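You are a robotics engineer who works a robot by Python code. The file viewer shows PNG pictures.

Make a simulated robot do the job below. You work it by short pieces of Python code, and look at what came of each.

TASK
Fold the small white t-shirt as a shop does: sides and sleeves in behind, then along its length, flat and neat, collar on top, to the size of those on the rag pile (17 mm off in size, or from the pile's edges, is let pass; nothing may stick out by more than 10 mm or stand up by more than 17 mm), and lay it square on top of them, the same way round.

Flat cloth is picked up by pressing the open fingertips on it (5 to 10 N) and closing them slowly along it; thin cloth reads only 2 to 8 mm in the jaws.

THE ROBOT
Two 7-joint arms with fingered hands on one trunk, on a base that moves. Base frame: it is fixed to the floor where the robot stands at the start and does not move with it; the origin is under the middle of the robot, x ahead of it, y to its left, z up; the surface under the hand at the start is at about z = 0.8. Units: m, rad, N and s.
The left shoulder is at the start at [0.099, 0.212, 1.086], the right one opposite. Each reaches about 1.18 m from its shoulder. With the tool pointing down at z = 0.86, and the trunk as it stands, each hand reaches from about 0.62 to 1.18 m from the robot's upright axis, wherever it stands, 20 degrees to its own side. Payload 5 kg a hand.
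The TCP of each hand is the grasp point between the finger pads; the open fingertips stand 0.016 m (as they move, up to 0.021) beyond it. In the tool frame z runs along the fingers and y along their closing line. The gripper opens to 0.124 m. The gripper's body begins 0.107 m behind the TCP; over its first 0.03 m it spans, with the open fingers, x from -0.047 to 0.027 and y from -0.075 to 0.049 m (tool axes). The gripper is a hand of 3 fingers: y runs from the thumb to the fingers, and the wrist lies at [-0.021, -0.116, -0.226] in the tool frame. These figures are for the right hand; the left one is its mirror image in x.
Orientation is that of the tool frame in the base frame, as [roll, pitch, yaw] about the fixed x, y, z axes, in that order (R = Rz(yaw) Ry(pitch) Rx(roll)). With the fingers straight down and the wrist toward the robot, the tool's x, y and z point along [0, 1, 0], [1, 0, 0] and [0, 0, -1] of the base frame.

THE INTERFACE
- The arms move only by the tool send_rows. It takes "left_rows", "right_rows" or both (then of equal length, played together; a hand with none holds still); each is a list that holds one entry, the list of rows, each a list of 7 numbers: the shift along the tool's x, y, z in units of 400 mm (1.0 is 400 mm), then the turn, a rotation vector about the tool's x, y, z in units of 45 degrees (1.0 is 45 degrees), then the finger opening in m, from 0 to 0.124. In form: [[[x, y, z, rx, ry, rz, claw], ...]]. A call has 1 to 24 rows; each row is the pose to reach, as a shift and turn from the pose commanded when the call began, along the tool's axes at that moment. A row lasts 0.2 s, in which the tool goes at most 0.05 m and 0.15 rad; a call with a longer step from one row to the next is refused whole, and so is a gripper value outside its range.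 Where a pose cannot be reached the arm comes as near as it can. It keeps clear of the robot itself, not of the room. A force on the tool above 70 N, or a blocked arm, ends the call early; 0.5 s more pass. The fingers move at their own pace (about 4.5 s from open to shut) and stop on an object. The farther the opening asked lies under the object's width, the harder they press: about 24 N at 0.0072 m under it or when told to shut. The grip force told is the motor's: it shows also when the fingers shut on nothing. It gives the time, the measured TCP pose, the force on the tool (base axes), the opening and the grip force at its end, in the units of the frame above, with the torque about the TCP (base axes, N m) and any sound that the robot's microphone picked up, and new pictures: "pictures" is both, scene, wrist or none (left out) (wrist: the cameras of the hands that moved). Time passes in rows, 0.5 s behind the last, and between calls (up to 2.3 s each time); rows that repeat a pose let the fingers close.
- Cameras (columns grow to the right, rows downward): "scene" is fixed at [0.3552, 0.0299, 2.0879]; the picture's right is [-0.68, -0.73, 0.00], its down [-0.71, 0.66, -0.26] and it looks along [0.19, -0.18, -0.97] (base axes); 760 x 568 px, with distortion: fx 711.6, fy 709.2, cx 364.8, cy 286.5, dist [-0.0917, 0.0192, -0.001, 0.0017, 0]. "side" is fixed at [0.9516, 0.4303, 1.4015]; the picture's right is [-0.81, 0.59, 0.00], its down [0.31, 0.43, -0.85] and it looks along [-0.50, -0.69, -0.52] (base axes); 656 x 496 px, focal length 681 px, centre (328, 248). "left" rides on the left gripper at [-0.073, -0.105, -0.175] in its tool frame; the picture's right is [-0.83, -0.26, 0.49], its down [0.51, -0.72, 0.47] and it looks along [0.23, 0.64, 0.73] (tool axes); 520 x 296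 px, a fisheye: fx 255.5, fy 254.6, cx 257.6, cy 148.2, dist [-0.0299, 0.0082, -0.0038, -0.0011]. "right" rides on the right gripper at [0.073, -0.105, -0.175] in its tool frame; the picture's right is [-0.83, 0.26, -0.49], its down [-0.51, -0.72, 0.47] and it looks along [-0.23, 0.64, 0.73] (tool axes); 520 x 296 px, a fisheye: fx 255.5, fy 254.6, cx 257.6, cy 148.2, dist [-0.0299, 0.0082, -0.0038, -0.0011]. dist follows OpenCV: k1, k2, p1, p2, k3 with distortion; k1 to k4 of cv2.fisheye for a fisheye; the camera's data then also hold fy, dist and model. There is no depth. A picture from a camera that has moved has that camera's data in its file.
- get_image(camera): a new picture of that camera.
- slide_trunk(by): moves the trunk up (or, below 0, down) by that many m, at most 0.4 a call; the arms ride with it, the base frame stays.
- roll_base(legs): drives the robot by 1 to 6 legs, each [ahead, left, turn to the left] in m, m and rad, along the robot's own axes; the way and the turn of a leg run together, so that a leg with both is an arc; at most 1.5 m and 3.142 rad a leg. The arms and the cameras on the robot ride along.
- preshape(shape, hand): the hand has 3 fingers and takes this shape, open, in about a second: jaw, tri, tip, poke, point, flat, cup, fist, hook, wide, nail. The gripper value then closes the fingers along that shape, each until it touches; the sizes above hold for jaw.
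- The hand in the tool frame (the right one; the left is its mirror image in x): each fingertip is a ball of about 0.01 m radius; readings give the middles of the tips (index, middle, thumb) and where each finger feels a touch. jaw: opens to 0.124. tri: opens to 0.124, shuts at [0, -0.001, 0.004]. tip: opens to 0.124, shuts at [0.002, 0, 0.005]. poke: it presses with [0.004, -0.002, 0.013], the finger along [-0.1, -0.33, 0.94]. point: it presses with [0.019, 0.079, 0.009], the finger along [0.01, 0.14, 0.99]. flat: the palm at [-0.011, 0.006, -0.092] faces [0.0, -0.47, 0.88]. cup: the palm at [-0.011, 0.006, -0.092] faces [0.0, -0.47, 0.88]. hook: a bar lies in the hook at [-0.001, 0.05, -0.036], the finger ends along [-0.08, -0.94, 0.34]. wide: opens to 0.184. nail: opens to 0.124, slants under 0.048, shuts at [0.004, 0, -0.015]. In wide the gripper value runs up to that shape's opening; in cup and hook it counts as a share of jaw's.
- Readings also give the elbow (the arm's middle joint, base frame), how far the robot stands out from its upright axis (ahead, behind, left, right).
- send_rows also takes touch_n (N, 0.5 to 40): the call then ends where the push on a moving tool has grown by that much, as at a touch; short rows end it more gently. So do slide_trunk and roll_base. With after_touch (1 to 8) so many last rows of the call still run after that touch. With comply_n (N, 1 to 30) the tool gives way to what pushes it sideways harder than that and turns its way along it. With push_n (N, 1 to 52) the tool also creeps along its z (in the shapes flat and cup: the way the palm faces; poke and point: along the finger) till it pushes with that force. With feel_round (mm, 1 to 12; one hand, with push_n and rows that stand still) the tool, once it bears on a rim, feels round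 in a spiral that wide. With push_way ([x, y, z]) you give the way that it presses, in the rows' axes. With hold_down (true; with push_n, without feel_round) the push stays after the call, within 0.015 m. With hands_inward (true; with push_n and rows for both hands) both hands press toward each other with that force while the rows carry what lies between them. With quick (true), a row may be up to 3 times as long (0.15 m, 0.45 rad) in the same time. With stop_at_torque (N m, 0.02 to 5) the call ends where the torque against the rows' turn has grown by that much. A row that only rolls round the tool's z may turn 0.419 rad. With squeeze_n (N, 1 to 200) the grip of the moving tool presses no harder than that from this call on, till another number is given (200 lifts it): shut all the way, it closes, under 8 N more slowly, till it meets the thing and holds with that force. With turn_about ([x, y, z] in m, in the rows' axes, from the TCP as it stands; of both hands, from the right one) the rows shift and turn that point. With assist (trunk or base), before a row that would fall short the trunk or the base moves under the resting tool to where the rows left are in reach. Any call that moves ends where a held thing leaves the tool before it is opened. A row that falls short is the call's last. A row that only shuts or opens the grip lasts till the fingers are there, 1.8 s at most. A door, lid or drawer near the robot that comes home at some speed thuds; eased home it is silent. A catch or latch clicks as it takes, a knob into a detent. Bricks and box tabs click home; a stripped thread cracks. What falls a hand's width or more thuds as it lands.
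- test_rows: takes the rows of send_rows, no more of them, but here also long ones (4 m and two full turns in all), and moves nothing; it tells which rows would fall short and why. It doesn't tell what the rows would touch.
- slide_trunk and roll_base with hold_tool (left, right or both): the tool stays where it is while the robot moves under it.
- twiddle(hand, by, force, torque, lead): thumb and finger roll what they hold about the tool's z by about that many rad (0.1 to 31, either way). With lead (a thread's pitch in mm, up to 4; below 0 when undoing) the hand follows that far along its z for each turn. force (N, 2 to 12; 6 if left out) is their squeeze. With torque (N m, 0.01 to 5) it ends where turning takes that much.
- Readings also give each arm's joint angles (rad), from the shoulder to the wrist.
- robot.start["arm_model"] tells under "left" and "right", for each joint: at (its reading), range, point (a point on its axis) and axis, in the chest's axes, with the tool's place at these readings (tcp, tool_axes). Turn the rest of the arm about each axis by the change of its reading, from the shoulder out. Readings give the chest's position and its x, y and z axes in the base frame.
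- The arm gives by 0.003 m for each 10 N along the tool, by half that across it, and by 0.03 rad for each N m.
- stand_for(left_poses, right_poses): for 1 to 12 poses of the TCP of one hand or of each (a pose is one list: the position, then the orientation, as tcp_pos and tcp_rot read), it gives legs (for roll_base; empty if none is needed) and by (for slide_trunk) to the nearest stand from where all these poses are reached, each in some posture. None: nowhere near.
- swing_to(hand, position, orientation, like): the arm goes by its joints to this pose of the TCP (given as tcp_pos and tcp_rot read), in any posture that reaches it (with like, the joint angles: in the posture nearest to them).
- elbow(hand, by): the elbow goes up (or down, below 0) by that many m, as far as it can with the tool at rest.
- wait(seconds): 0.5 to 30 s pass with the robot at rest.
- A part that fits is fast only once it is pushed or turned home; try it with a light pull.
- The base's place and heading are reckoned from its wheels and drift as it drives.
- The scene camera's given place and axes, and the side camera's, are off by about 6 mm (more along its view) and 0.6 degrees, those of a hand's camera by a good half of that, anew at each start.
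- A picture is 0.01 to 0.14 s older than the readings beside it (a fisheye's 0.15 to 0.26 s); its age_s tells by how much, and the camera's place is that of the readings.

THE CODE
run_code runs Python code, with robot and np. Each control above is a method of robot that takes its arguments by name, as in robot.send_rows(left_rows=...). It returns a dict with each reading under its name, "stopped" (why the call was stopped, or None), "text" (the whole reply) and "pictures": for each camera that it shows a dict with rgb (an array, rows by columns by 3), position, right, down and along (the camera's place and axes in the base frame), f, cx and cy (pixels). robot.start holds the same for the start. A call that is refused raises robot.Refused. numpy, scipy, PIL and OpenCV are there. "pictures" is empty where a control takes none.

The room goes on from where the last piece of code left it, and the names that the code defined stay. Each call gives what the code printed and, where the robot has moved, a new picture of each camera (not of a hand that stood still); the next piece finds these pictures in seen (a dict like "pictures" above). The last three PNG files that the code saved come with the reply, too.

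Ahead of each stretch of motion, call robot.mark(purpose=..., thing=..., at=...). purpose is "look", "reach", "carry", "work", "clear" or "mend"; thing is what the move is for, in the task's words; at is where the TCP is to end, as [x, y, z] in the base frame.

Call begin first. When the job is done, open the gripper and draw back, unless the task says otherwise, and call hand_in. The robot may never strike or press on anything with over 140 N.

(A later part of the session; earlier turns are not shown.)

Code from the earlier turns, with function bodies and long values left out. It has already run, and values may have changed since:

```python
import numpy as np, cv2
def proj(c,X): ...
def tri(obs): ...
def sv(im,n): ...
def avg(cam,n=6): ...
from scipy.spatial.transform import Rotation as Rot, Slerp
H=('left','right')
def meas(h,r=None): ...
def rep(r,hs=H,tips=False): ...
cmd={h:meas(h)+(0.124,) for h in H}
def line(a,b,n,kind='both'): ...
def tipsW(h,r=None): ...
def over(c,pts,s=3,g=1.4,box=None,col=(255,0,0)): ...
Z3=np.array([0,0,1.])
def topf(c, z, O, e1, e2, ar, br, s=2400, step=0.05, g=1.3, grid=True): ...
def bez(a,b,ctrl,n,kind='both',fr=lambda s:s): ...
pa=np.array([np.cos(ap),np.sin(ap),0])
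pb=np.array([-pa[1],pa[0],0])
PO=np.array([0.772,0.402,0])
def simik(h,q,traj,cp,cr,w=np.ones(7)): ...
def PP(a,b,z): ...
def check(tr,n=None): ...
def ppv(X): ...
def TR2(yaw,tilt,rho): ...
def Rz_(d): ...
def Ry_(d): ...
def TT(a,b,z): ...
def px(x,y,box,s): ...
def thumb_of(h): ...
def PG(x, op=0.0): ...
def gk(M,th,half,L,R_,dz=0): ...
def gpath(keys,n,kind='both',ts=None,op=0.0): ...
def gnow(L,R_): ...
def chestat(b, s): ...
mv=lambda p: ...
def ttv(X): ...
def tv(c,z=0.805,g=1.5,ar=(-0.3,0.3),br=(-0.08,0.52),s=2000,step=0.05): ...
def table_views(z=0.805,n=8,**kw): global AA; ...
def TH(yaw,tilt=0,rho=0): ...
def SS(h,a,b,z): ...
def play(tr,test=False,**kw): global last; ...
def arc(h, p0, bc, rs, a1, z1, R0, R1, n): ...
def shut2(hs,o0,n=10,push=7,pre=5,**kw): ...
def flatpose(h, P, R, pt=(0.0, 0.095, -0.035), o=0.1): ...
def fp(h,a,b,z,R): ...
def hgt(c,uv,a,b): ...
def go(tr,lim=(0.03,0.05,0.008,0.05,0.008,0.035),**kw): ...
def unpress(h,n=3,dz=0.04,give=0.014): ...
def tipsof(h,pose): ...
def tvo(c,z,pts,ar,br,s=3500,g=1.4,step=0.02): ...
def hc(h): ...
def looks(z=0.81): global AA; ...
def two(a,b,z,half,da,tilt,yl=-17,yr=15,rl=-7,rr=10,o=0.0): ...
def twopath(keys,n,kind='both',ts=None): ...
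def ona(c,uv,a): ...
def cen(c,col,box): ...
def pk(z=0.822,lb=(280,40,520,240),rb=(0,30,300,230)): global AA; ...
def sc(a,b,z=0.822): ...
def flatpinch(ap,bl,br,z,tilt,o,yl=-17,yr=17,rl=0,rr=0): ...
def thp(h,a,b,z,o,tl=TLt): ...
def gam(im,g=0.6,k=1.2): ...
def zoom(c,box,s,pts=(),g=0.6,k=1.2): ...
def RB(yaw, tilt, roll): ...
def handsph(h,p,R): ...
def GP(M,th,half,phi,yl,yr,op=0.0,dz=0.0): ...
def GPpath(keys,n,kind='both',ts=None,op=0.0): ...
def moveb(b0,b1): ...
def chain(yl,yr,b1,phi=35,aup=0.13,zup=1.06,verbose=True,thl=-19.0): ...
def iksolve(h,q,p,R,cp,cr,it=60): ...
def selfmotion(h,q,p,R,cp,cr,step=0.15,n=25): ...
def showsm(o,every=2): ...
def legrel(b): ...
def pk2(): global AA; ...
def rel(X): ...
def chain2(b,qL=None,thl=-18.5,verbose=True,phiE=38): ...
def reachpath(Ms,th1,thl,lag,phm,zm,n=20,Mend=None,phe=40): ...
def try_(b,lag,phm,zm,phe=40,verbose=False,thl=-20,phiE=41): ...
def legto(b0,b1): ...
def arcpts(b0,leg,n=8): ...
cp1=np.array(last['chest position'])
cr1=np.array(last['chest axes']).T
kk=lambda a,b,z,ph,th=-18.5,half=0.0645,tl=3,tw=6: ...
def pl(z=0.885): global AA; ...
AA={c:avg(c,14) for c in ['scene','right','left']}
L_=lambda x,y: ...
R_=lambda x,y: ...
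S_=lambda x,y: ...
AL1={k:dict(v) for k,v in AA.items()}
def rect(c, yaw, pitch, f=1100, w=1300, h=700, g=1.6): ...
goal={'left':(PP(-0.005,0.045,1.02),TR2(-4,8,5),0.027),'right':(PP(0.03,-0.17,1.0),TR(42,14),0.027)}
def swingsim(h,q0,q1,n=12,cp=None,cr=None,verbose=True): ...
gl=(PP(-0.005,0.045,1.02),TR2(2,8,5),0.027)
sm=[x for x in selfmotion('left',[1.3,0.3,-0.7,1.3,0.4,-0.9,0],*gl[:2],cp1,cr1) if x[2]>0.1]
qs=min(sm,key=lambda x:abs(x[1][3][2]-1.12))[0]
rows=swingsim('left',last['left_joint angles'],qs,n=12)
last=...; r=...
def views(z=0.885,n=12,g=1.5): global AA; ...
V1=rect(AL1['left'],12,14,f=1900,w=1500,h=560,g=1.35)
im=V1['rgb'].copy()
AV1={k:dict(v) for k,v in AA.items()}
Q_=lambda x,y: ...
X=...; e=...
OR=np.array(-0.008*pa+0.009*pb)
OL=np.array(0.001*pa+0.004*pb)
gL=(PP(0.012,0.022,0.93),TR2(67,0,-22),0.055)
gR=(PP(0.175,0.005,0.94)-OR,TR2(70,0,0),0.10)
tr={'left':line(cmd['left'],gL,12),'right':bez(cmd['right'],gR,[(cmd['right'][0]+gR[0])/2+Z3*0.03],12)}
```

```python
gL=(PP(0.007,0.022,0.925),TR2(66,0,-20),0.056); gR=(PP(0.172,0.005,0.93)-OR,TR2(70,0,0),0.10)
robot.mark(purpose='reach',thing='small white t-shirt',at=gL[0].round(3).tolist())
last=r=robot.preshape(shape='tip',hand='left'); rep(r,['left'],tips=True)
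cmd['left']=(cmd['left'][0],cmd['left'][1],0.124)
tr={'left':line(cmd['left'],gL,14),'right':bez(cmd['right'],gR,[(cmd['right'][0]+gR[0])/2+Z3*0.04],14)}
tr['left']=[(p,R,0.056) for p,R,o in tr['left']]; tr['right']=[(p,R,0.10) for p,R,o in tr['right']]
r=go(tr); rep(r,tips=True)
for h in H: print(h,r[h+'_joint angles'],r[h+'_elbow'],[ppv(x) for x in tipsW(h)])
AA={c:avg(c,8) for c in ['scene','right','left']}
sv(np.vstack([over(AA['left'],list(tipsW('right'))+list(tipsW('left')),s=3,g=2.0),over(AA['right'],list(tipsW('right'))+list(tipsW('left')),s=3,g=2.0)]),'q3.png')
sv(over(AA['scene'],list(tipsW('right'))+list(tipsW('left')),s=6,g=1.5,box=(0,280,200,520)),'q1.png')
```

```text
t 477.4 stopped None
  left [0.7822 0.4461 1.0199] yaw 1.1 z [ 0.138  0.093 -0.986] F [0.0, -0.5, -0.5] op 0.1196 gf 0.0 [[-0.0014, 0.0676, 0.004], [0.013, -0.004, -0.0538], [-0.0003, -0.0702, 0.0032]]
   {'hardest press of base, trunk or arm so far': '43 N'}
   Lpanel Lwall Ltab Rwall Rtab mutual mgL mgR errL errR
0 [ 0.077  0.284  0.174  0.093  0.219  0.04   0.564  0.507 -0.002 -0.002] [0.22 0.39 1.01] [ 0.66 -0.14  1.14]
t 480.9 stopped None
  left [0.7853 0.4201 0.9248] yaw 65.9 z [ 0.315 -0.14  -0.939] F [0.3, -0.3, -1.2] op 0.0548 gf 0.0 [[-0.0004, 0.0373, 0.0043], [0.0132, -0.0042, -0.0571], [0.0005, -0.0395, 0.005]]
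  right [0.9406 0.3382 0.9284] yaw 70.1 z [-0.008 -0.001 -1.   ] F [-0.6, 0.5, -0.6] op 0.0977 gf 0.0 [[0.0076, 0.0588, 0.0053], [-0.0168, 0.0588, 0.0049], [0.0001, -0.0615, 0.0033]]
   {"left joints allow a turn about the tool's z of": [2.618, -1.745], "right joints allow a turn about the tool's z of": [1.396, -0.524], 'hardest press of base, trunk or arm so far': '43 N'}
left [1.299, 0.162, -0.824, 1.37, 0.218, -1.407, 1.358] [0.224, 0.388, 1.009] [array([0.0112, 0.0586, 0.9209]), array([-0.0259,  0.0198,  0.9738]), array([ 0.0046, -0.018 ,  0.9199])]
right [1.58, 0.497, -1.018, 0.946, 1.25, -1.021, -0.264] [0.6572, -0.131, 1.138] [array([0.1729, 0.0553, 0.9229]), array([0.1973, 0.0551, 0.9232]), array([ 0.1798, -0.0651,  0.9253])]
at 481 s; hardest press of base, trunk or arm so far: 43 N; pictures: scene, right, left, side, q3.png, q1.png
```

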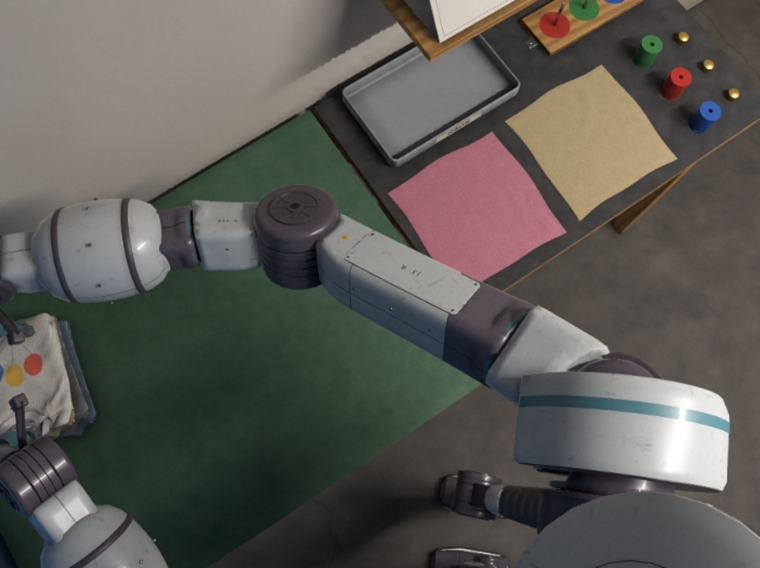

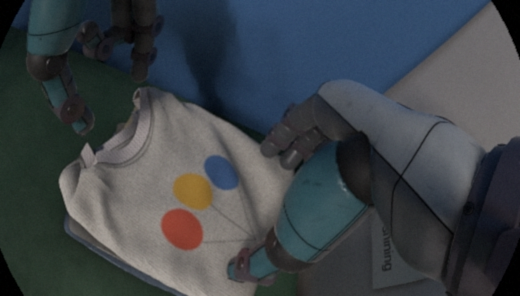

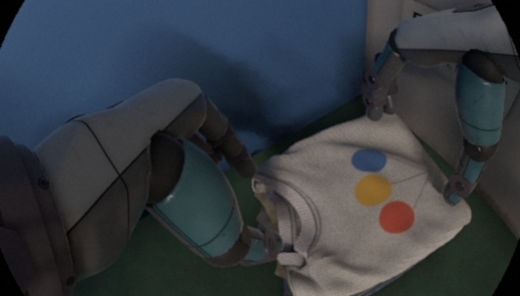

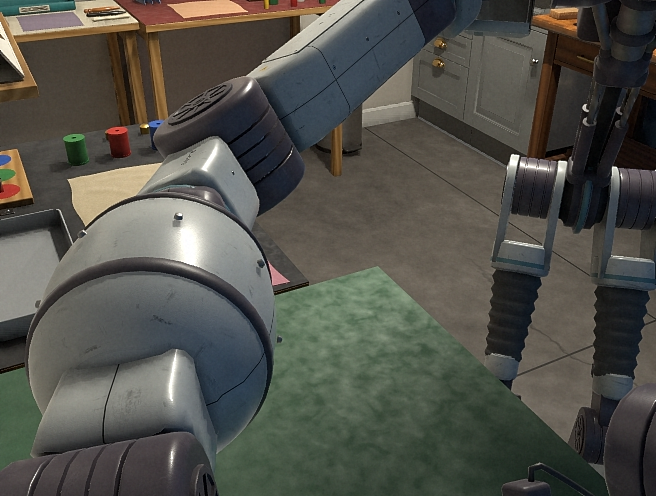

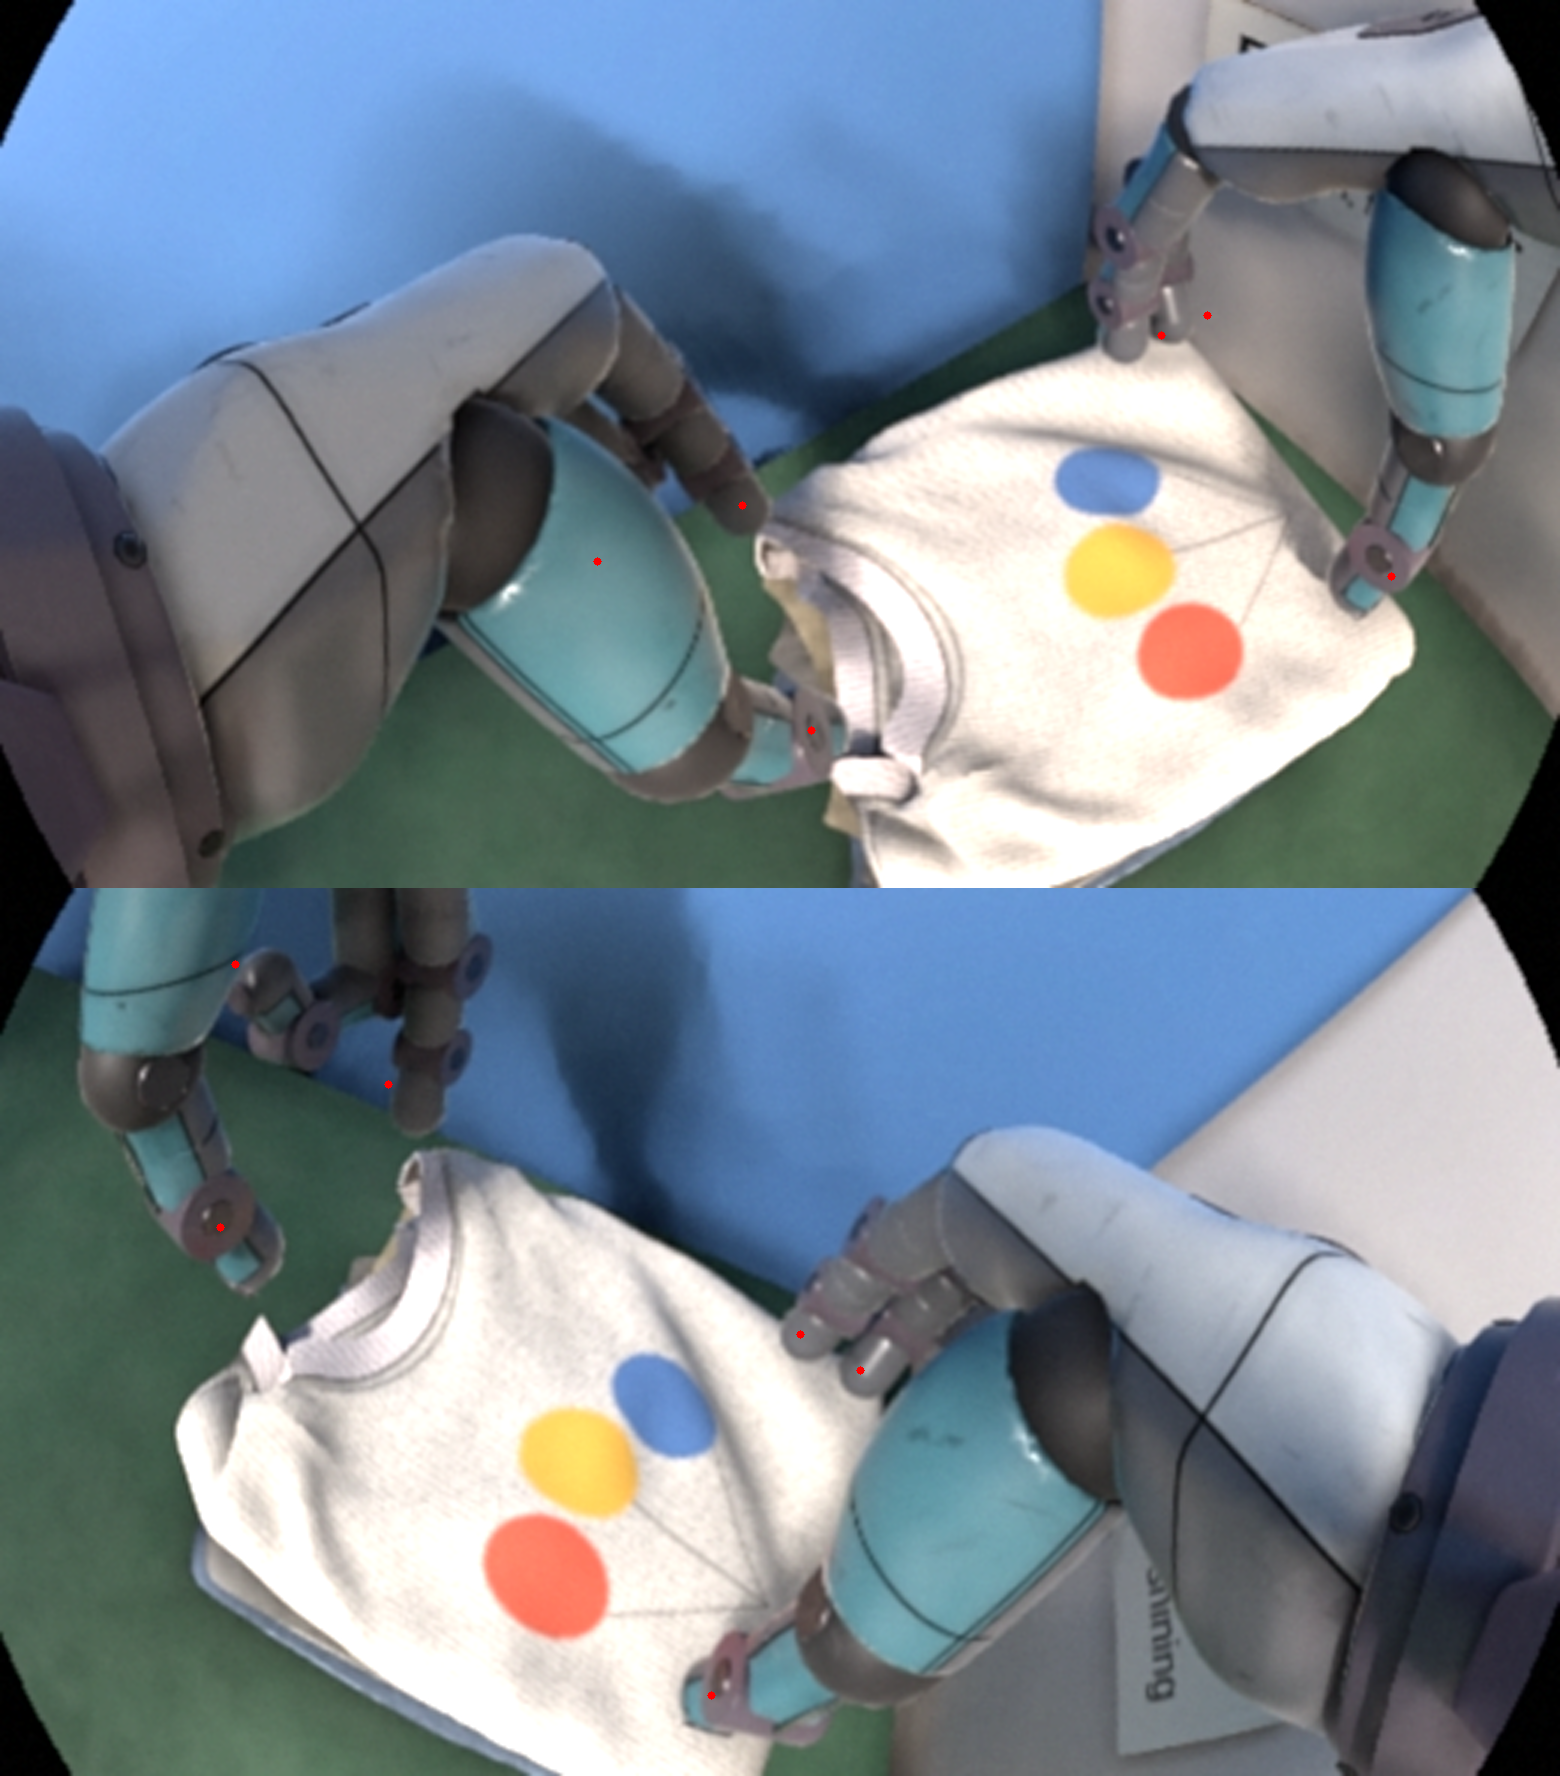

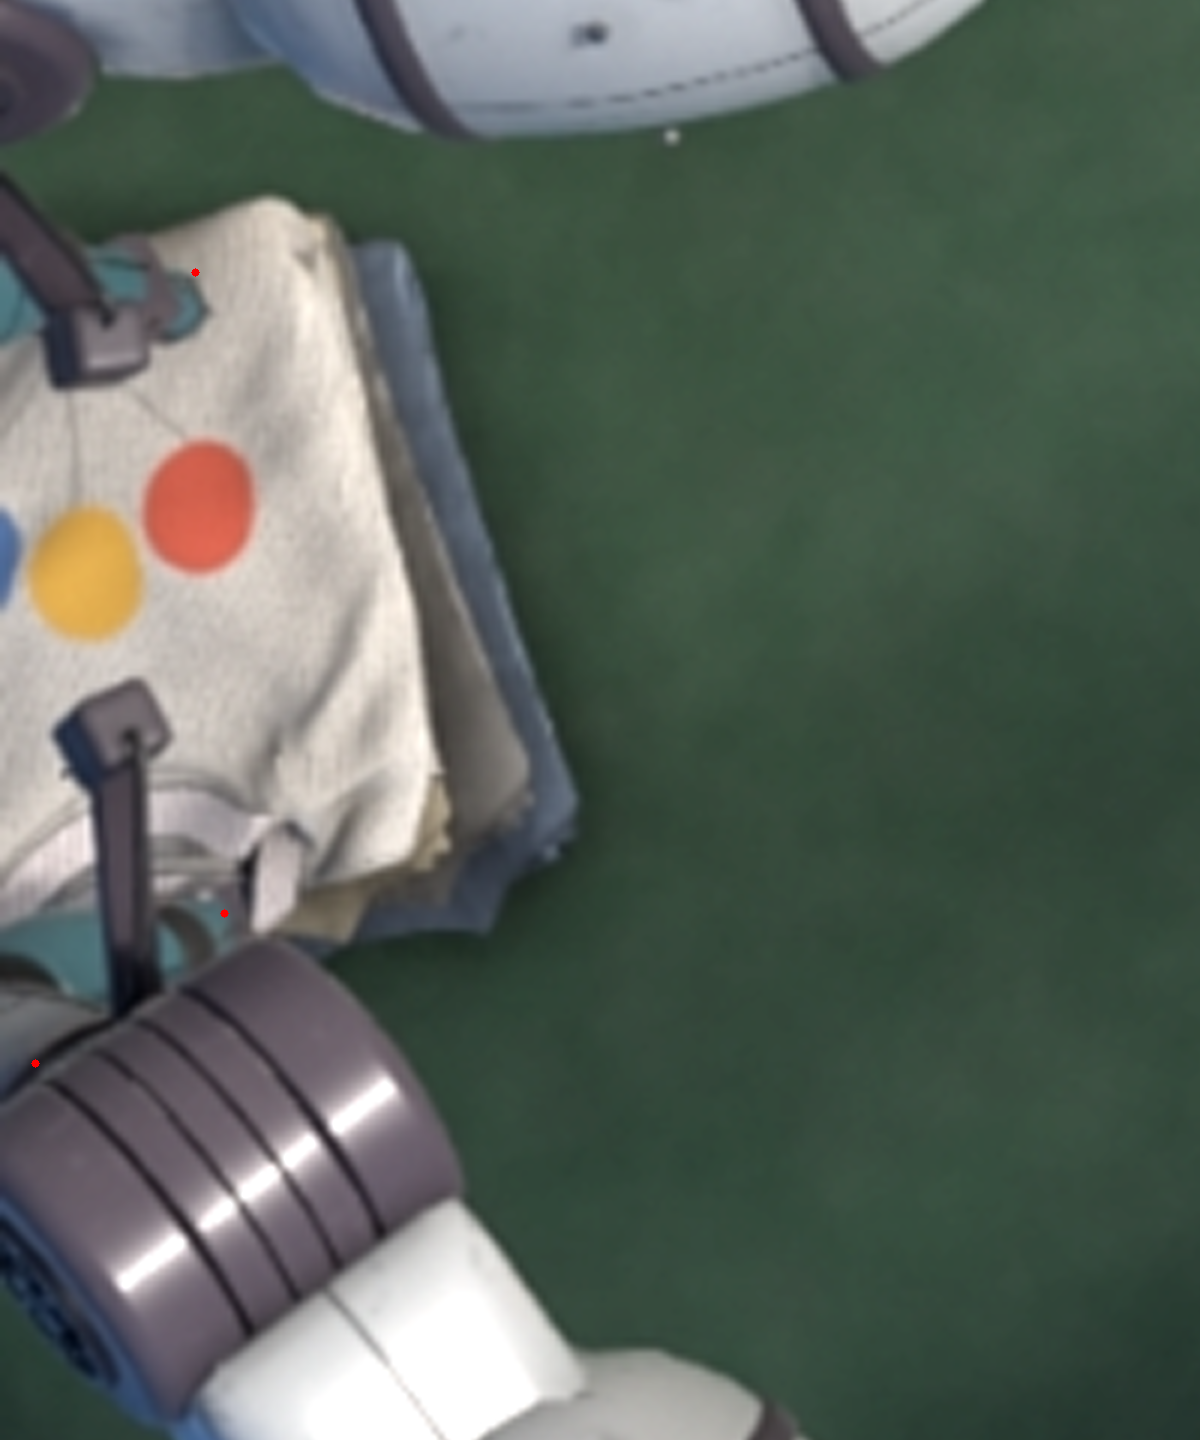

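```python
KP={'R tip top':PP(0.0014,-0.0147,0.8834),'L tip bottom':PP(0.0109,0.06,0.8745),'kink':PP(0.0272,-0.0346,0.8986),'L apex':PP(0.0171,0.06,0.8992),'yellow':PP(0.1149,-0.0025,0.8965),'pile R tip':PP(-0.0045,-0.0261,0.8541)}
sv(over(AA['left'],list(KP.values()),s=8,g=1.8,box=(230,150,400,296)),'q1.png')
cR=dict(AA['right']); cR['position']=cR['position']+OR-OL
tl=tipsW('left')
sv(over(cR,list(KP.values())+[tl[0],tl[2]],s=8,g=1.8,box=(40,40,220,220)),'q2.png')
print(ppv(AA['left']['position']),ppv(AA['right']['position']))
```

```text
[ 0.0071 -0.0839  1.1143] [ 0.1077 -0.1064  1.1034]
at 481 s; hardest press of base, trunk or arm so far: 43 N; pictures: q1.png, q2.png
```

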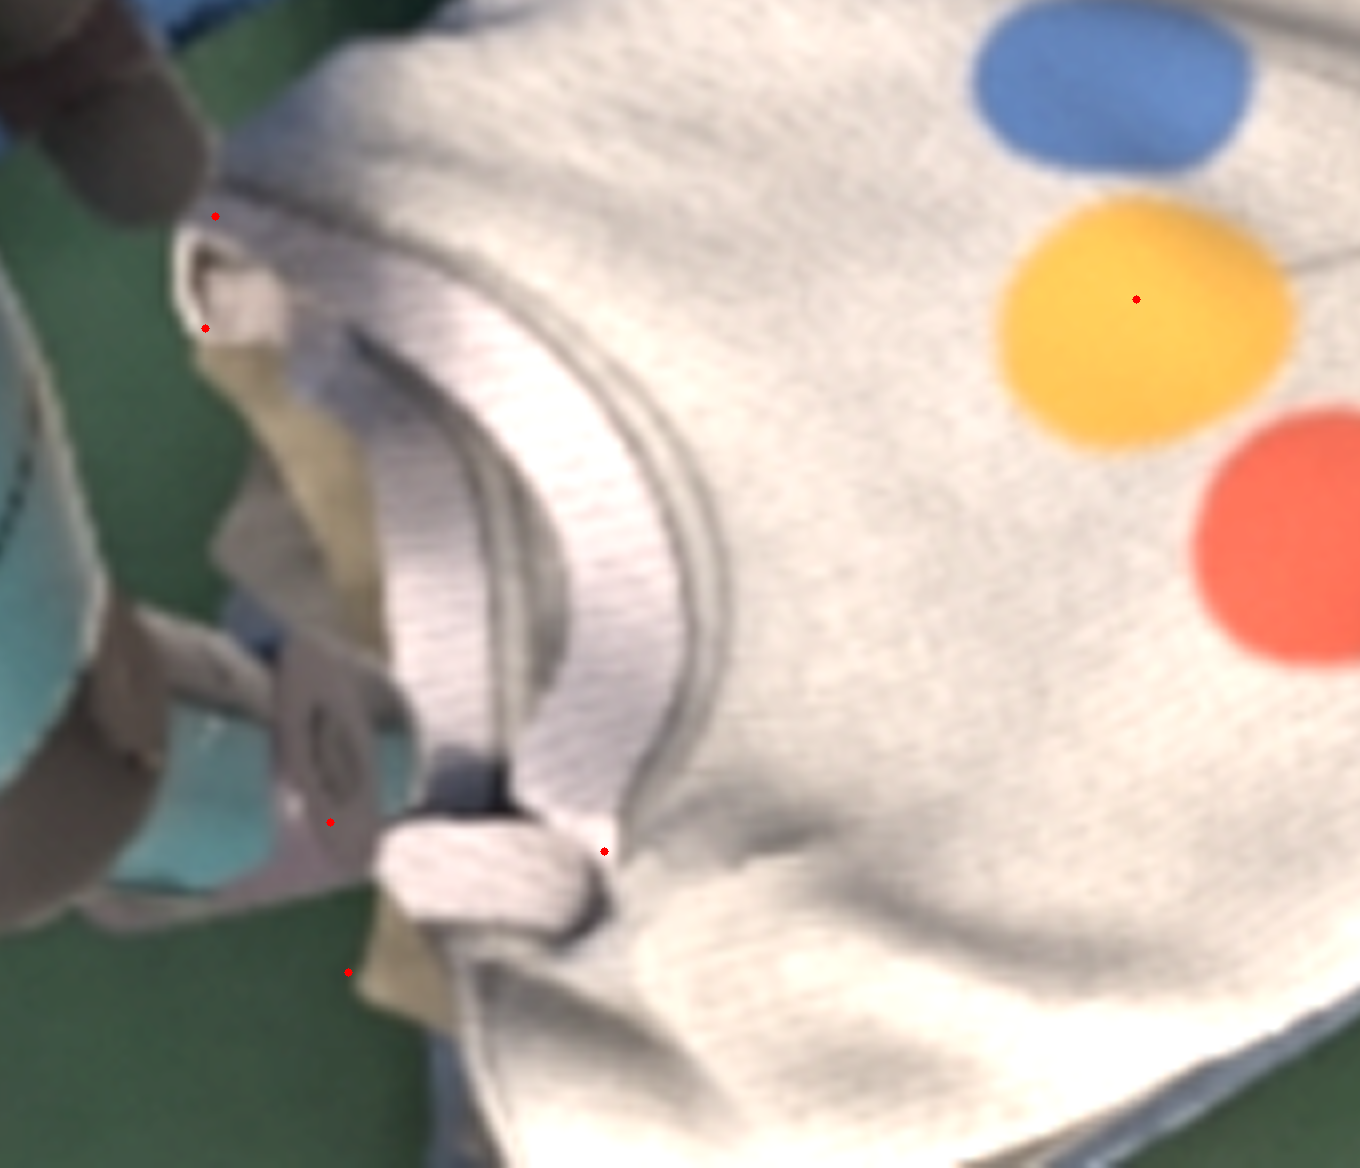

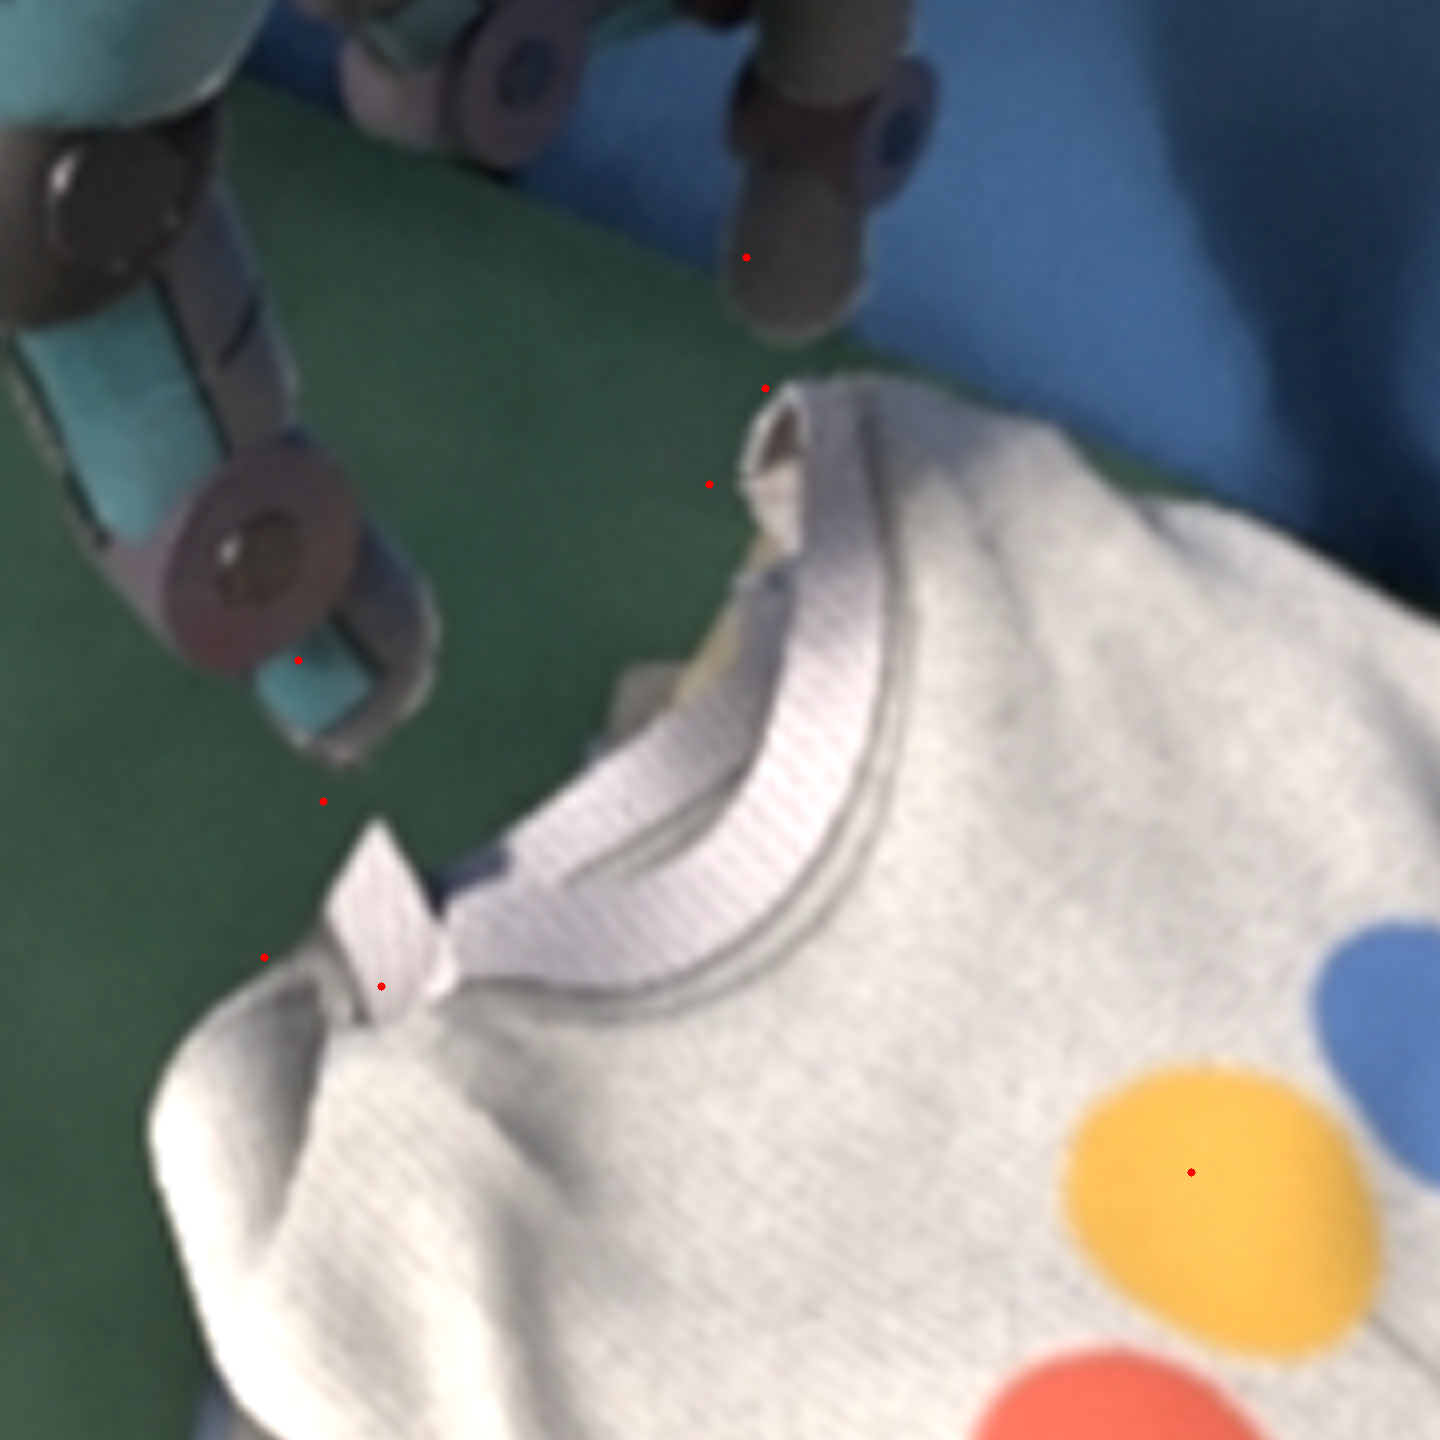

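```python
gL=(PP(0.016,0.0207,0.889),TR2(66,0,-20),0.063); gR=(cmd['right'][0]*[1,1,0]+Z3*0.899,cmd['right'][1],0.10)
tr={'left':bez(cmd['left'],gL,[gL[0]+Z3*0.03],5,fr=lambda s:min(1,2*s)),'right':line(cmd['right'],gR,5)}
robot.mark(purpose='work',thing='small white t-shirt',at=gL[0].round(3).tolist())
r=go(tr); rep(r,tips=True)
F0={h:np.array(r[h+'_force']) for h in H}
r=play({h:[cmd[h]]*6 for h in H},push_n=6); rep(r,tips=True)
for h in H: print(h,[ppv(x) for x in tipsW(h)])
def lk(n=8,g=1.8):
    global AA
    AA={c:avg(c,n) for c in ['scene','right','left']}
    sv(np.vstack([over(AA['left'],[],s=4,g=g,box=(190,60,520,296)),over(AA['right'],[],s=4,g=g,box=(0,50,330,296))]),'q2.png')
    sv(topf(AA['scene'],0.885,PO,-pb,pa,(-0.09,0.13),(-0.04,0.26),s=3400,step=0.02,g=1.4),'q1.png')
lk()
```

```text
Lpanel Lwall Ltab Rwall Rtab mutual mgL mgR errL errR
0 [ 0.09   0.296  0.155  0.092  0.193  0.045  0.543  0.892 -0.    -0.   ] [0.23 0.38 1.  ] [ 0.65 -0.13  1.13]
t 482.2 stopped None
  left [0.7945 0.4157 0.8894] yaw 65.8 z [ 0.313 -0.141 -0.939] F [0.8, -0.5, -0.8] op 0.0618 gf 0.1 [[-0.0002, 0.0402, 0.0046], [0.0132, -0.0042, -0.0571], [-0.0003, -0.0414, 0.0048]]
  right [0.941  0.3382 0.8974] yaw 70.0 z [-0.006 -0.002 -1.   ] F [-0.6, 0.4, -0.1] op 0.0977 gf 0.0 [[0.0076, 0.0588, 0.0053], [-0.0168, 0.0588, 0.0049], [0.0001, -0.0615, 0.0033]]
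   {"left joints allow a turn about the tool's z of": [2.443, -1.571], "right joints allow a turn about the tool's z of": [1.222, -0.524], 'hardest press of base, trunk or arm so far': '43 N'}
t 483.9 stopped None
  left [0.7957 0.4151 0.8829] yaw 65.8 z [ 0.312 -0.145 -0.939] F [-1.3, 0.5, 5.8] op 0.0635 gf 0.0 [[0.0006, 0.0408, 0.004], [0.0132, -0.0042, -0.0571], [-0.0001, -0.0429, 0.0034]]
  right [0.9397 0.3383 0.89  ] yaw 70.0 z [-0.004  0.001 -1.   ] F [0.2, 0.5, 4.3] op 0.104 gf 6.6 [[0.0084, 0.0607, 0.0061], [-0.015, 0.0599, 0.0046], [-0.0005, -0.0606, 0.0038]]
   {'left_mean force': [-0.72, 0.18, 3.21], 'right_mean force': [-0.21, 0.15, 2.25], "left joints allow a turn about the tool's z of": [2.443, -1.396], "right joints allow a turn about the tool's z of": [1.222, -0.524], 'hardest press of base, trunk or arm so far': '43 N'}
left [array([0.022 , 0.0609, 0.8787]), array([-0.0143,  0.0189,  0.932 ]), array([ 0.0157, -0.0226,  0.88  ])]
right [array([0.1713, 0.057 , 0.8839]), array([0.1947, 0.056 , 0.8853]), array([ 0.1794, -0.0644,  0.8862])]
at 485 s; hardest press of base, trunk or arm so far: 43 N; pictures: scene, right, left, side, q2.png, q1.png
```

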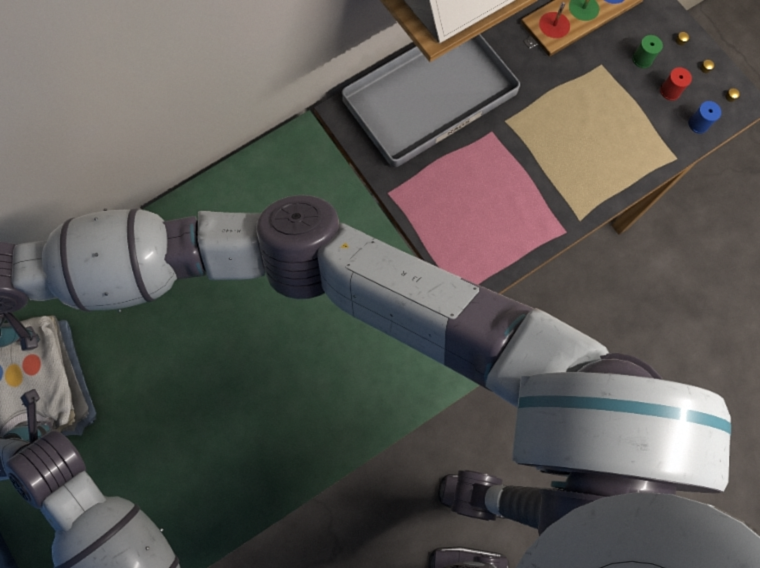

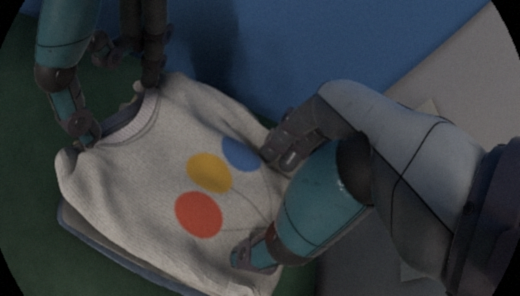

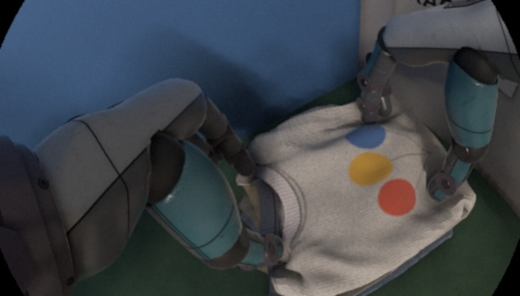

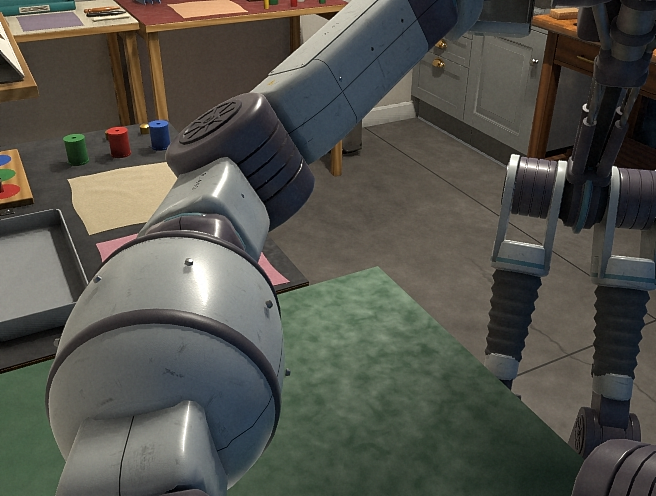

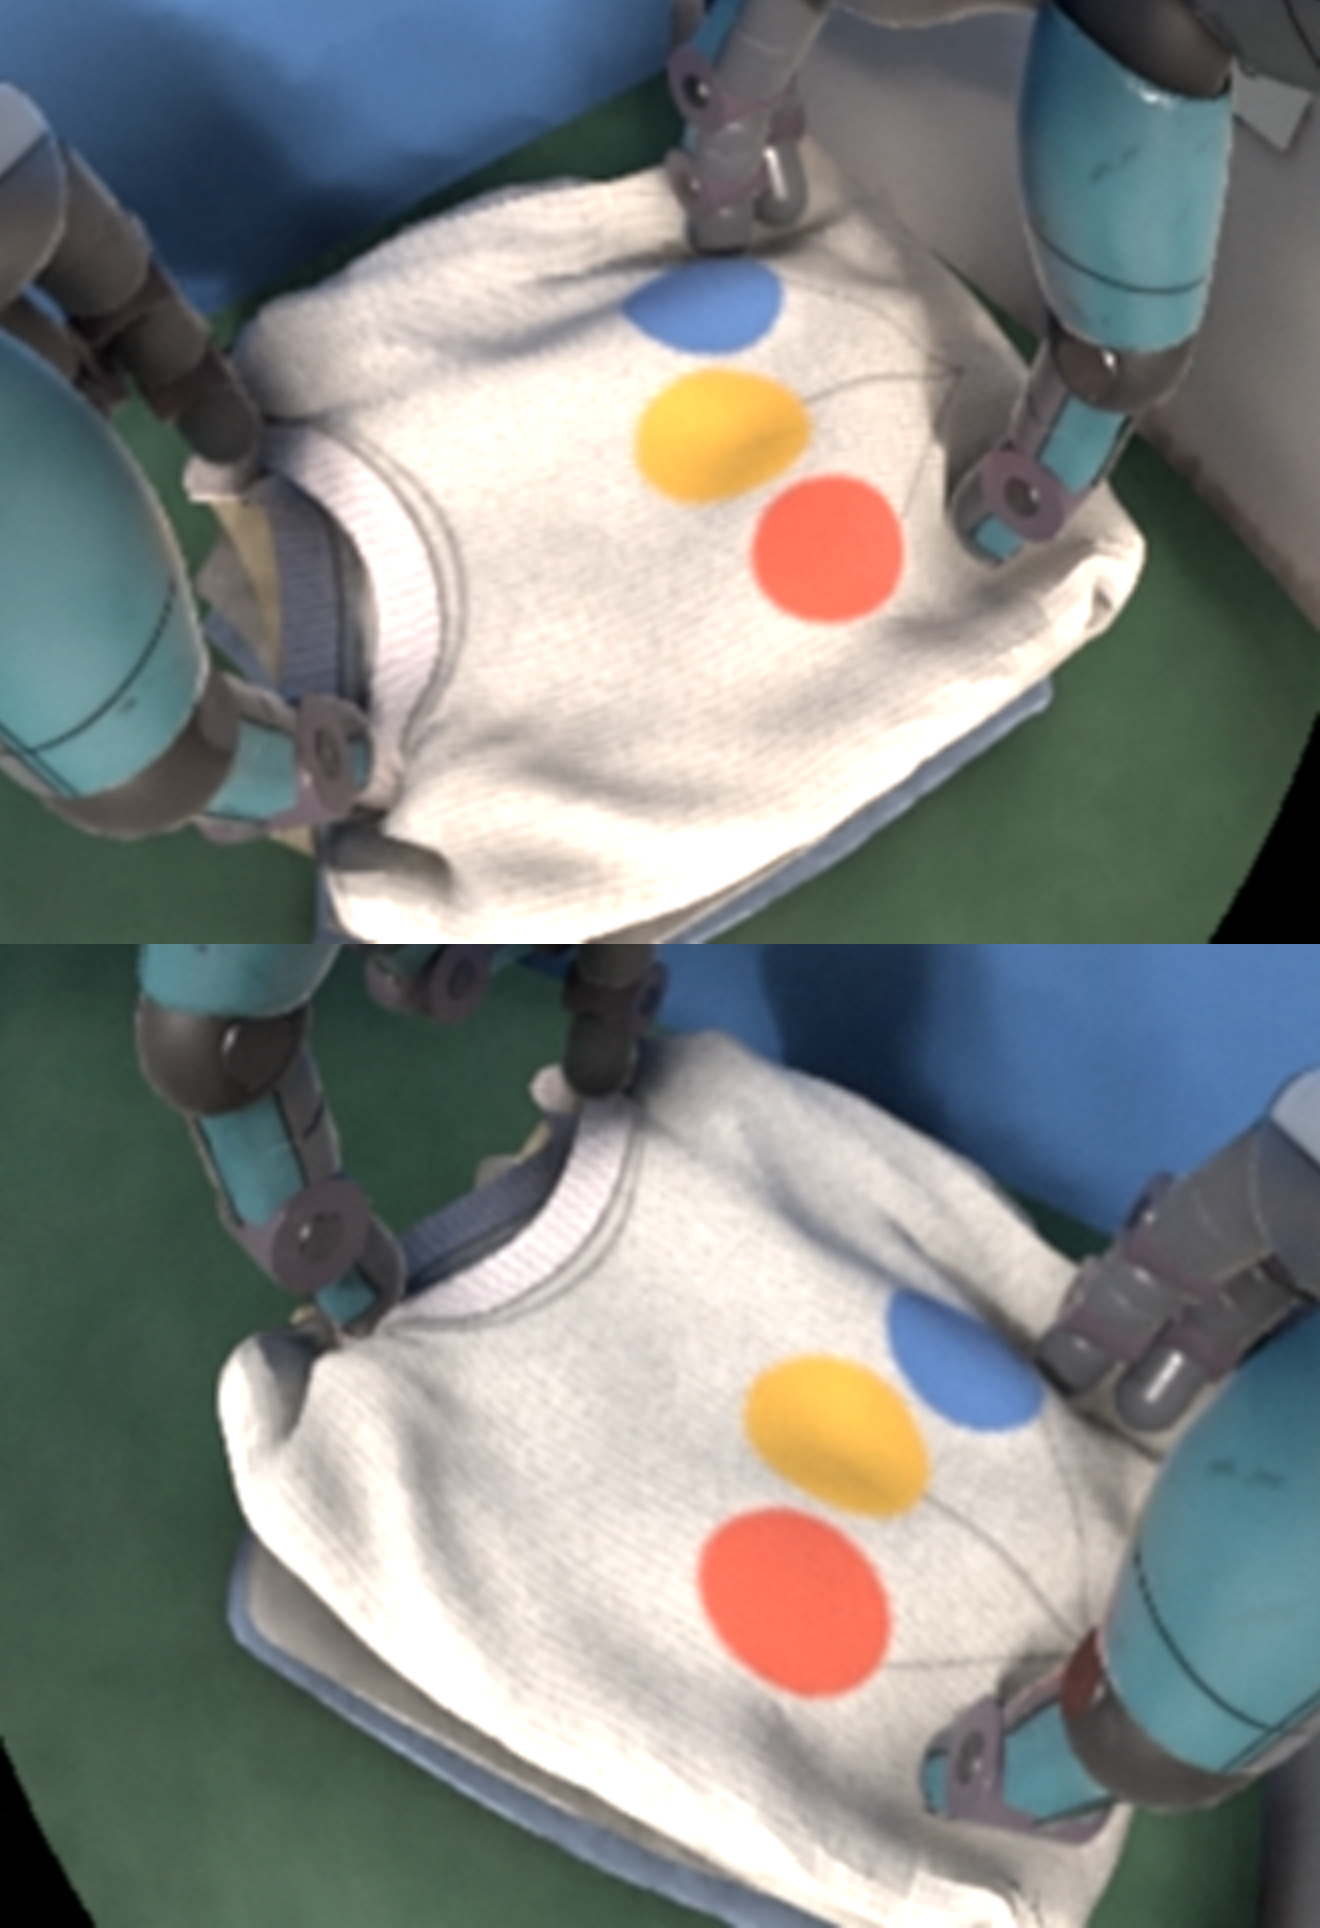

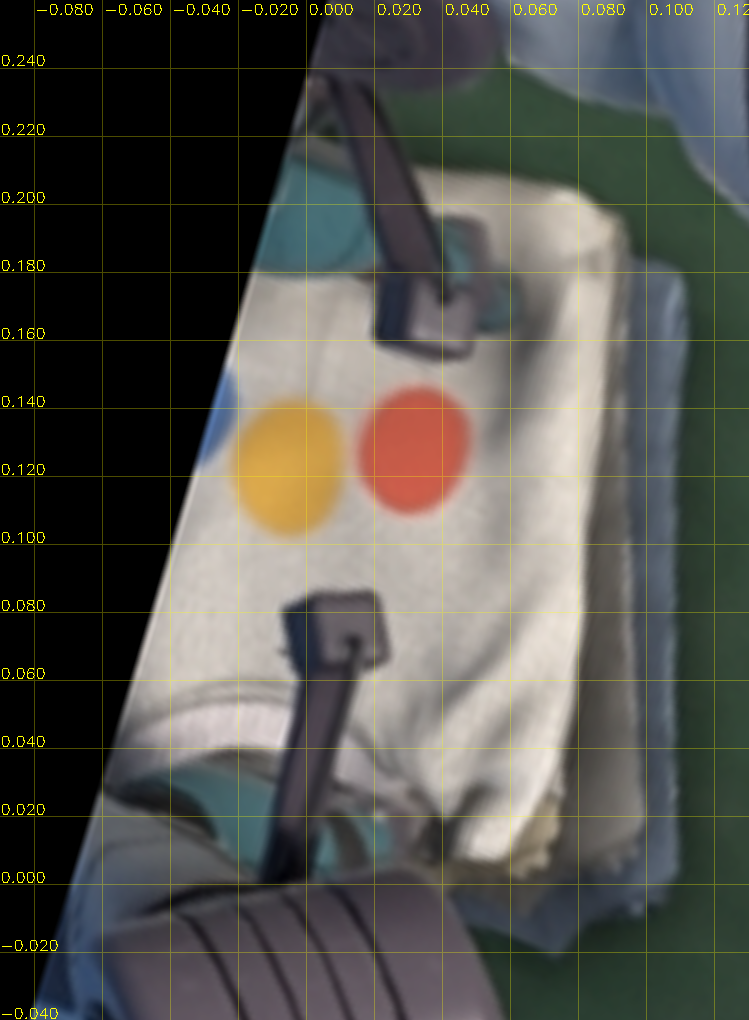

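```python
gL=(cmd['left'][0]-0.007*pa,cmd['left'][1],0.075); gR=(cmd['right'][0]+0.014*pa,Rz_(-1.5)@cmd['right'][1],0.10)
tr={'left':line(cmd['left'],gL,8)+[gL],'right':line(cmd['right'],gR,8)+[gR]}
robot.mark(purpose='work',thing='small white t-shirt',at=gR[0].round(3).tolist())
r=play(tr,push_n=6); rep(r,tips=True)
for h in H: print(h,[ppv(x) for x in tipsW(h)])
lk()
```

```text
t 486.9 stopped None
  left [0.7916 0.4154 0.8801] yaw 65.8 z [ 0.317 -0.141 -0.938] F [1.2, -0.7, 5.9] op 0.0764 gf 0.1 [[0.0003, 0.048, 0.0052], [0.0132, -0.0042, -0.0571], [-0.0003, -0.051, 0.0036]]
  right [0.951  0.3351 0.8886] yaw 68.7 z [-0.007  0.007 -1.   ] F [-4.6, 2.0, 4.9] op 0.0845 gf 0.4 [[0.0077, 0.0526, 0.0043], [-0.0148, 0.0509, 0.0031], [0.0026, -0.0521, 0.0037]]
   {'left_touch': [None, None, [0.0085, -0.0551, 0.014]], "left joints allow a turn about the tool's z of": [2.443, -1.571], "right joints allow a turn about the tool's z of": [1.396, -0.524], 'hardest press of base, trunk or arm so far': '43 N'}
left [array([0.0194, 0.0669, 0.8752]), array([-0.0184,  0.0175,  0.9291]), array([ 0.0114, -0.0318,  0.8768])]
right [array([0.1849, 0.0498, 0.8846]), array([0.2073, 0.0475, 0.8855]), array([ 0.1869, -0.055 ,  0.8847])]
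at 487 s; hardest press of base, trunk or arm so far: 43 N; pictures: scene, right, left, side, q2.png, q1.png
```

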